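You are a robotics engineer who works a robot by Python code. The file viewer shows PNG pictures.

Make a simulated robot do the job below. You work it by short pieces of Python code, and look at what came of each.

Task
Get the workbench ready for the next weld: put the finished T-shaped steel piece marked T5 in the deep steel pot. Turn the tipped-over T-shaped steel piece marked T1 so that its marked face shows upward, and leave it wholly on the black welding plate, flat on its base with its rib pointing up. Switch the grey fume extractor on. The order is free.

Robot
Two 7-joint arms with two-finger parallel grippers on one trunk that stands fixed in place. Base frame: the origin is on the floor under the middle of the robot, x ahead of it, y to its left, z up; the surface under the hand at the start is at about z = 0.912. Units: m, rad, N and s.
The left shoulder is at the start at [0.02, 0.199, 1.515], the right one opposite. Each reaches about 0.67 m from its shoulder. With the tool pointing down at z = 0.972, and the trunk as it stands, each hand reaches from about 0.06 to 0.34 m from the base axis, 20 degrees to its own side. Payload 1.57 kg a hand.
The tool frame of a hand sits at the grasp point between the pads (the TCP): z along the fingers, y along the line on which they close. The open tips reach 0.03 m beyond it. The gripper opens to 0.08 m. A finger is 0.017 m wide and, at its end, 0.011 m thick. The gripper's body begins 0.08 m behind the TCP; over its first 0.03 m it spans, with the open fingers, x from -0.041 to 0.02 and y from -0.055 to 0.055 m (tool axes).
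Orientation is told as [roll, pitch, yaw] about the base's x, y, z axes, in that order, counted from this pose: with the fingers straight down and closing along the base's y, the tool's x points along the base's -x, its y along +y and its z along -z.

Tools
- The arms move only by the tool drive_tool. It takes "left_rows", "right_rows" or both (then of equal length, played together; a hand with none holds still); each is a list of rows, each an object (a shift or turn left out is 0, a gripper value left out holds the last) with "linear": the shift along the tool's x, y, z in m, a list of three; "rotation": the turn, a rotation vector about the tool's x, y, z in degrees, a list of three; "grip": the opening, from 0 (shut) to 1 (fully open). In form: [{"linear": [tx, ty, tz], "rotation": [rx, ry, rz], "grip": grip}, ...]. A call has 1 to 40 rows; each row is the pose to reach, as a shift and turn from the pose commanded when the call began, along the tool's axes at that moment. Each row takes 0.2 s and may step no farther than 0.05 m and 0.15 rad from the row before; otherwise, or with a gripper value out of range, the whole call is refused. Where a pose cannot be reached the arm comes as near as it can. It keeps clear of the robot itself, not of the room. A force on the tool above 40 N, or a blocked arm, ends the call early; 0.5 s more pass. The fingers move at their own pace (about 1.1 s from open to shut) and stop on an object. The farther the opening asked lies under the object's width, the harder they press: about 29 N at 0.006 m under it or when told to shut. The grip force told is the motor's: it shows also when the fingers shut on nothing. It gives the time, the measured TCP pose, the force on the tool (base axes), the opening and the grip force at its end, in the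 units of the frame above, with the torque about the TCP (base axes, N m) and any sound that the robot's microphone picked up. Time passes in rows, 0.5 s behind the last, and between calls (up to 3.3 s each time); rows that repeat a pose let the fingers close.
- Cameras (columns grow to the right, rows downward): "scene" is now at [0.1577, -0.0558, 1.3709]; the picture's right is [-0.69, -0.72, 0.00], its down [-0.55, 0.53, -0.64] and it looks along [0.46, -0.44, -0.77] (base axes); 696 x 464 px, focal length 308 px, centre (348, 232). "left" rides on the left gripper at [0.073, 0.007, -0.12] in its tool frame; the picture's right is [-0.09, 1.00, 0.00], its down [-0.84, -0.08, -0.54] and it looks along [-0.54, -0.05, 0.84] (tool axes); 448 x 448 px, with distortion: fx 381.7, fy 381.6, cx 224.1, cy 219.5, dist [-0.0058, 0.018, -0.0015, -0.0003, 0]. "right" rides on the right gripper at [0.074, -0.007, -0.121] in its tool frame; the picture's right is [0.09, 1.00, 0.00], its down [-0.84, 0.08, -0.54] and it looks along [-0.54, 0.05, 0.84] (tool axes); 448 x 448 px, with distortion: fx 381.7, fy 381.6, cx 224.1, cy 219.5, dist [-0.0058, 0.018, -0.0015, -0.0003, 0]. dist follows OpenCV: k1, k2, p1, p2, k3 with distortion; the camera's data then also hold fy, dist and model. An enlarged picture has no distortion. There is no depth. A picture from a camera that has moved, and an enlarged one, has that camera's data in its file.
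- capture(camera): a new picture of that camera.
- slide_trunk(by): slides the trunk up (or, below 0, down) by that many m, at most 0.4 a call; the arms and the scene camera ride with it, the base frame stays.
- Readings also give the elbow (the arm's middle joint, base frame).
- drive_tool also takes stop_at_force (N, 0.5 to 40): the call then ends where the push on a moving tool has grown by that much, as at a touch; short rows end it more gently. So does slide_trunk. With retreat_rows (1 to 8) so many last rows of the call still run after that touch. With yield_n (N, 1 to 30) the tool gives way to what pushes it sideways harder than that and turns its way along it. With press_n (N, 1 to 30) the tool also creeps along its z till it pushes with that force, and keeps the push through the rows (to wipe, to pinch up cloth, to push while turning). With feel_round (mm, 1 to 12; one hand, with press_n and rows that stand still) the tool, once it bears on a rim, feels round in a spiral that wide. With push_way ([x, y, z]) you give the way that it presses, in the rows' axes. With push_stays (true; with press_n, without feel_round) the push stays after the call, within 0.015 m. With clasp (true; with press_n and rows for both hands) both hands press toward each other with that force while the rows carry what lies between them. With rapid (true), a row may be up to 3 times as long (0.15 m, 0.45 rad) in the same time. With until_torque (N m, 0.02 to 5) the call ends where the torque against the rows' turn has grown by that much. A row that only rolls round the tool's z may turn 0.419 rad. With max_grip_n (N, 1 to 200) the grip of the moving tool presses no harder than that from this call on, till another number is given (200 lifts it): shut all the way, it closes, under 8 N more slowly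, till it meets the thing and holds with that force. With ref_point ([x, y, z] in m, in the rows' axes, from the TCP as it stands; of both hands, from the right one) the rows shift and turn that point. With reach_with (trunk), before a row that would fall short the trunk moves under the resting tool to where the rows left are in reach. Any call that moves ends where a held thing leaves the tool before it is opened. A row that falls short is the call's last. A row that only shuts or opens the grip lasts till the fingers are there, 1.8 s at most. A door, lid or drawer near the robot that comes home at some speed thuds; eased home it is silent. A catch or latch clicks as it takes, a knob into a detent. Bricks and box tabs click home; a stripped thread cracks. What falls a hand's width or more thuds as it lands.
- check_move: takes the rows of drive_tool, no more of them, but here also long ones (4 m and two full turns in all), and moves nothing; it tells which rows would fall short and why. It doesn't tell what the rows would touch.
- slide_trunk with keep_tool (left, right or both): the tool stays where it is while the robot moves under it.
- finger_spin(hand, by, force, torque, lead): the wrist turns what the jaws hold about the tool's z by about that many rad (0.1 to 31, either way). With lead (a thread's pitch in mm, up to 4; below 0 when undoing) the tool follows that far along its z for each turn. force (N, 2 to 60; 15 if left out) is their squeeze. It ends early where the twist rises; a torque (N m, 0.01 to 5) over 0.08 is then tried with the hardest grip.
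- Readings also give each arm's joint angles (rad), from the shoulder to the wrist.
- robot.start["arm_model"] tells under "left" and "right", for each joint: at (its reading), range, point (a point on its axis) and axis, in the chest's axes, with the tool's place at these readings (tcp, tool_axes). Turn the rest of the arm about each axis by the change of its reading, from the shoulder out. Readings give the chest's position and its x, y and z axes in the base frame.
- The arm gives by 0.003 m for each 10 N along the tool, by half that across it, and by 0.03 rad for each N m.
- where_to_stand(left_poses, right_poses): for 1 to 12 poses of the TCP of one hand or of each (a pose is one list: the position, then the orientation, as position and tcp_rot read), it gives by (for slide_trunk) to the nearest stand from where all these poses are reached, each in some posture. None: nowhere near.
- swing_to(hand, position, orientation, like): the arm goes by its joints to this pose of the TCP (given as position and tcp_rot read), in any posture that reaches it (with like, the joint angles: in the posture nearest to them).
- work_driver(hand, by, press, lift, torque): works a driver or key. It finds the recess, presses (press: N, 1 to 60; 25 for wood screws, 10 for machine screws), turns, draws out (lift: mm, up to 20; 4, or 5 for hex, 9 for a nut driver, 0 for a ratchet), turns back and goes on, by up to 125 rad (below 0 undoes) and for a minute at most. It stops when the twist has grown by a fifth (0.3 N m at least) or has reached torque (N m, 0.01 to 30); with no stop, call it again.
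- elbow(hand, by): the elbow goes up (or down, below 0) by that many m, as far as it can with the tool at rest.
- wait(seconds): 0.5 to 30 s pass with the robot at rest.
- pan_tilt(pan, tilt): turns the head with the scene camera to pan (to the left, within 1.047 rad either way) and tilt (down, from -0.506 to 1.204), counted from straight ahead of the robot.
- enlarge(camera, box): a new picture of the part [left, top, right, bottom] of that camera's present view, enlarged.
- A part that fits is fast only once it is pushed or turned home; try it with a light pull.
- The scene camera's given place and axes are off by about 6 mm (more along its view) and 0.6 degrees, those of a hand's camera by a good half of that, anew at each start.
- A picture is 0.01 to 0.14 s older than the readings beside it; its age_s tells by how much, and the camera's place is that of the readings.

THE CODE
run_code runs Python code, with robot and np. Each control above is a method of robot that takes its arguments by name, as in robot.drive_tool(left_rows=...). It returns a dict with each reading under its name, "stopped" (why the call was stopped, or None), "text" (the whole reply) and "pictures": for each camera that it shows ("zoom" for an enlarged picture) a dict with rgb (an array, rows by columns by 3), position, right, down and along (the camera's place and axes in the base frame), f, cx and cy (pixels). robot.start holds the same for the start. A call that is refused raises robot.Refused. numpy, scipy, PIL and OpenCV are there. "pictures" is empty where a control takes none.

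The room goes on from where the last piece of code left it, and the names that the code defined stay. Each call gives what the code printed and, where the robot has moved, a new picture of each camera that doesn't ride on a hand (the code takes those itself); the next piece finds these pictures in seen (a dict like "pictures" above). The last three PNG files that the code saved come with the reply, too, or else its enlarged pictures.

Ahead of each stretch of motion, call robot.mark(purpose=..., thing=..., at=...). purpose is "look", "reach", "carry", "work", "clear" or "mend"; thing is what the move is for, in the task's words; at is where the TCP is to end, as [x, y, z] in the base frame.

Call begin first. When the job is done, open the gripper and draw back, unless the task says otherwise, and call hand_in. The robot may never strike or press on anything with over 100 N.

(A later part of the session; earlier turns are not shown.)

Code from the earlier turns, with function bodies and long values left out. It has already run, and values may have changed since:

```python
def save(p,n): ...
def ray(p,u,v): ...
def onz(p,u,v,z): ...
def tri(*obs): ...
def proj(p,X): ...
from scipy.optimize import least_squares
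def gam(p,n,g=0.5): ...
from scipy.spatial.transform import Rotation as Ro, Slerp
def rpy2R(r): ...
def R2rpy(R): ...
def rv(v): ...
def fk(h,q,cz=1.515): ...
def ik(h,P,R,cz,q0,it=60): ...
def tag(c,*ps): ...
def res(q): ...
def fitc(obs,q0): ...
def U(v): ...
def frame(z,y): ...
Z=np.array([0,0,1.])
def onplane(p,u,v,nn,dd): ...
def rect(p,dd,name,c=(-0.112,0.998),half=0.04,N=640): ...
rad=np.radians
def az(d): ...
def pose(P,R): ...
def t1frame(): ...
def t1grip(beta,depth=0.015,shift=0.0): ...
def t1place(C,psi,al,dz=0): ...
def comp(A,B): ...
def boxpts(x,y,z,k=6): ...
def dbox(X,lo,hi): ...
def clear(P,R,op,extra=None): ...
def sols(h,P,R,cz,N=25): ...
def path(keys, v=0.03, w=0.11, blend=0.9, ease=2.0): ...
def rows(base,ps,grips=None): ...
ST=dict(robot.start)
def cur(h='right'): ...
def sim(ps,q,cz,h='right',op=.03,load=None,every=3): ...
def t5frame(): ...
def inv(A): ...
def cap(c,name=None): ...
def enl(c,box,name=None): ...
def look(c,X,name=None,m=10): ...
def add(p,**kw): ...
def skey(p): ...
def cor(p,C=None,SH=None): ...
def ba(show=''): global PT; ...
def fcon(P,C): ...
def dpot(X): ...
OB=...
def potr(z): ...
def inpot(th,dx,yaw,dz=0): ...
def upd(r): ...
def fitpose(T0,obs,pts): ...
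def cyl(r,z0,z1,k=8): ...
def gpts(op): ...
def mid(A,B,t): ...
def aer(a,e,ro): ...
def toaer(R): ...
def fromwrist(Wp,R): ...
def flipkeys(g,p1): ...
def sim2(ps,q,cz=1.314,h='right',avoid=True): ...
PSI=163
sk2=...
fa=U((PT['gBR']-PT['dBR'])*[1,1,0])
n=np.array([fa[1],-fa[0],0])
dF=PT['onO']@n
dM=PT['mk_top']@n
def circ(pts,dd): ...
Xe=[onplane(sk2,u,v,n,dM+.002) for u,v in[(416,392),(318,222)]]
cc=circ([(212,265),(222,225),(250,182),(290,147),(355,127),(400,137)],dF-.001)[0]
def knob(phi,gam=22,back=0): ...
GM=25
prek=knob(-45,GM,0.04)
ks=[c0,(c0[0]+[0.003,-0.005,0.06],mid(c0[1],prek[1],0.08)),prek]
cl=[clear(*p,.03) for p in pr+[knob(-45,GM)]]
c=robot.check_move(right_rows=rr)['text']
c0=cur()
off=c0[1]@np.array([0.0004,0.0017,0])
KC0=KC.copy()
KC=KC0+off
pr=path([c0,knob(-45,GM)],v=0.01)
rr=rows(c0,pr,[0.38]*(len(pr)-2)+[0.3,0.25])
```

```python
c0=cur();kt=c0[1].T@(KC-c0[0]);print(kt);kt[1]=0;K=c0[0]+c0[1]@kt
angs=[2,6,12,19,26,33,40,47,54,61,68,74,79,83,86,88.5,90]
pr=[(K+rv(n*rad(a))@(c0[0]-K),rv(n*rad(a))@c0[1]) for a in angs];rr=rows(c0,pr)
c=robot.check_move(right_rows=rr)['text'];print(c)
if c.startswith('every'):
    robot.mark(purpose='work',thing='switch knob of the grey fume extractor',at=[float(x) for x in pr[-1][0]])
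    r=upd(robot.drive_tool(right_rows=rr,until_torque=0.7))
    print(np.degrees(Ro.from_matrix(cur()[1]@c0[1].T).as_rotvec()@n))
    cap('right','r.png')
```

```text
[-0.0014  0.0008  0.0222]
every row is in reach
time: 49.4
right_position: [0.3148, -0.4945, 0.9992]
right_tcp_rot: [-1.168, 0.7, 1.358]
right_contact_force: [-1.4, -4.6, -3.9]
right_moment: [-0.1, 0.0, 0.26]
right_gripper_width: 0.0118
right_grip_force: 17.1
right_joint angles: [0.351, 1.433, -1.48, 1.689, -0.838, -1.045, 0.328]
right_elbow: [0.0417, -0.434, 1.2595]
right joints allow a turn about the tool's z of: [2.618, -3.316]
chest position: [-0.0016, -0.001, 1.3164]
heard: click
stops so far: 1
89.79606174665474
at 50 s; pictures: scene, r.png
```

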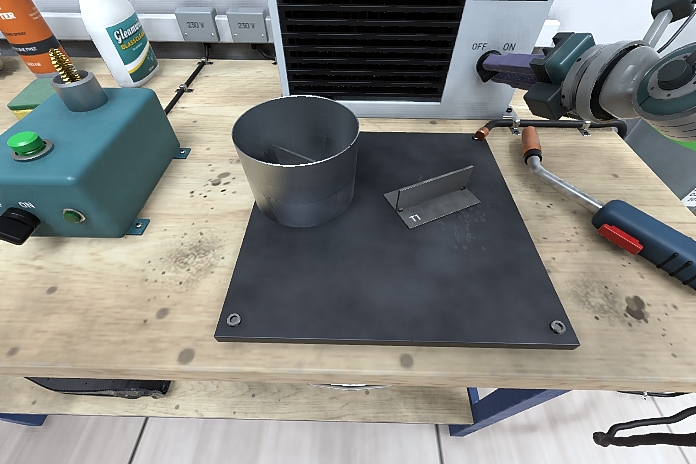

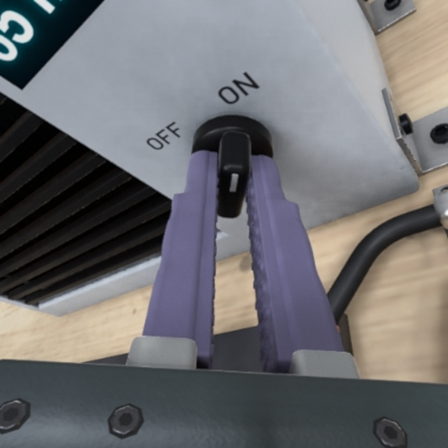

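```python
c0=cur();end=(c0[0]-0.11*n+Z*0.11,c0[1])
pr=[c0,c0]+path([c0,(c0[0]-0.045*c0[1][:,2],c0[1]),end],v=0.02)
rr=rows(c0,pr,[0.4]*5+[1.0]*(len(pr)-5))[1:];c=robot.check_move(right_rows=rr)['text'];print(c,end[0])
if c.startswith('every'):
    robot.mark(purpose='clear',thing='switch knob of the grey fume extractor',at=[float(x) for x in end[0]])
    r=upd(robot.drive_tool(right_rows=rr))
    cap('right','r.png');fz=enl('scene',[215,40,545,260],'fz.png');f1z=enl('scene',[370,150,500,240],'f1z.png')
```

```text
every row is in reach [ 0.2385 -0.4153  1.1092]
time: 55.7
right_position: [0.2384, -0.4158, 1.1089]
right_tcp_rot: [-1.17, 0.705, 1.352]
right_contact_force: [0.2, -0.4, 0.0]
right_moment: [-0.01, 0.0, 0.0]
right_gripper_width: 0.0799
right_grip_force: 0.1
right_joint angles: [0.244, 1.852, -1.545, 2.512, -0.829, -1.443, 0.126]
right_elbow: [0.0098, -0.4364, 1.3542]
right joints allow a turn about the tool's z of: [2.967, -0.349]
chest position: [-0.0013, -0.0007, 1.3164]
stops so far: 1
at 56 s; pictures: scene, r.png, fz.png, f1z.png
```

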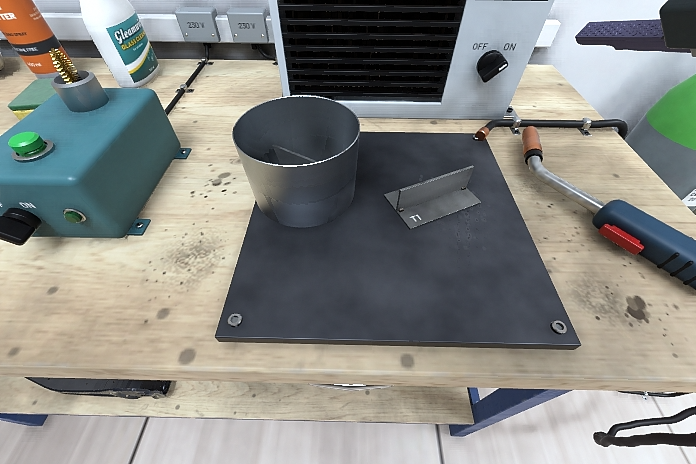

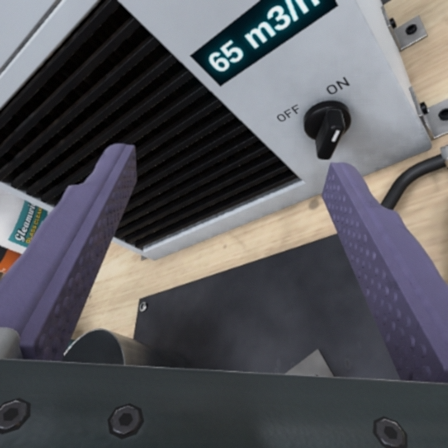

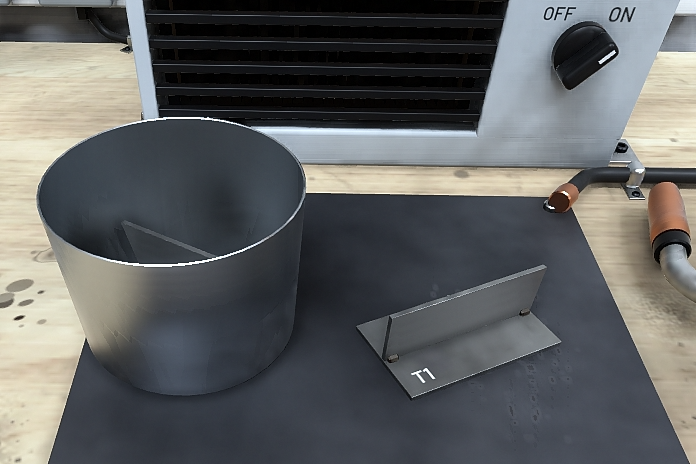

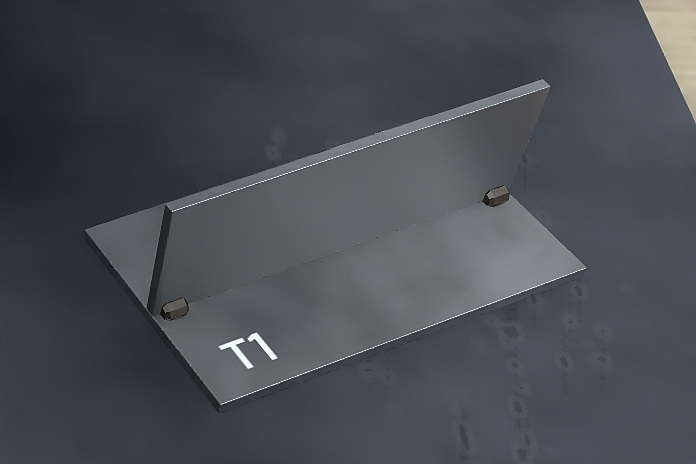

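Request:
hand_in()

```text
Handed in.
```

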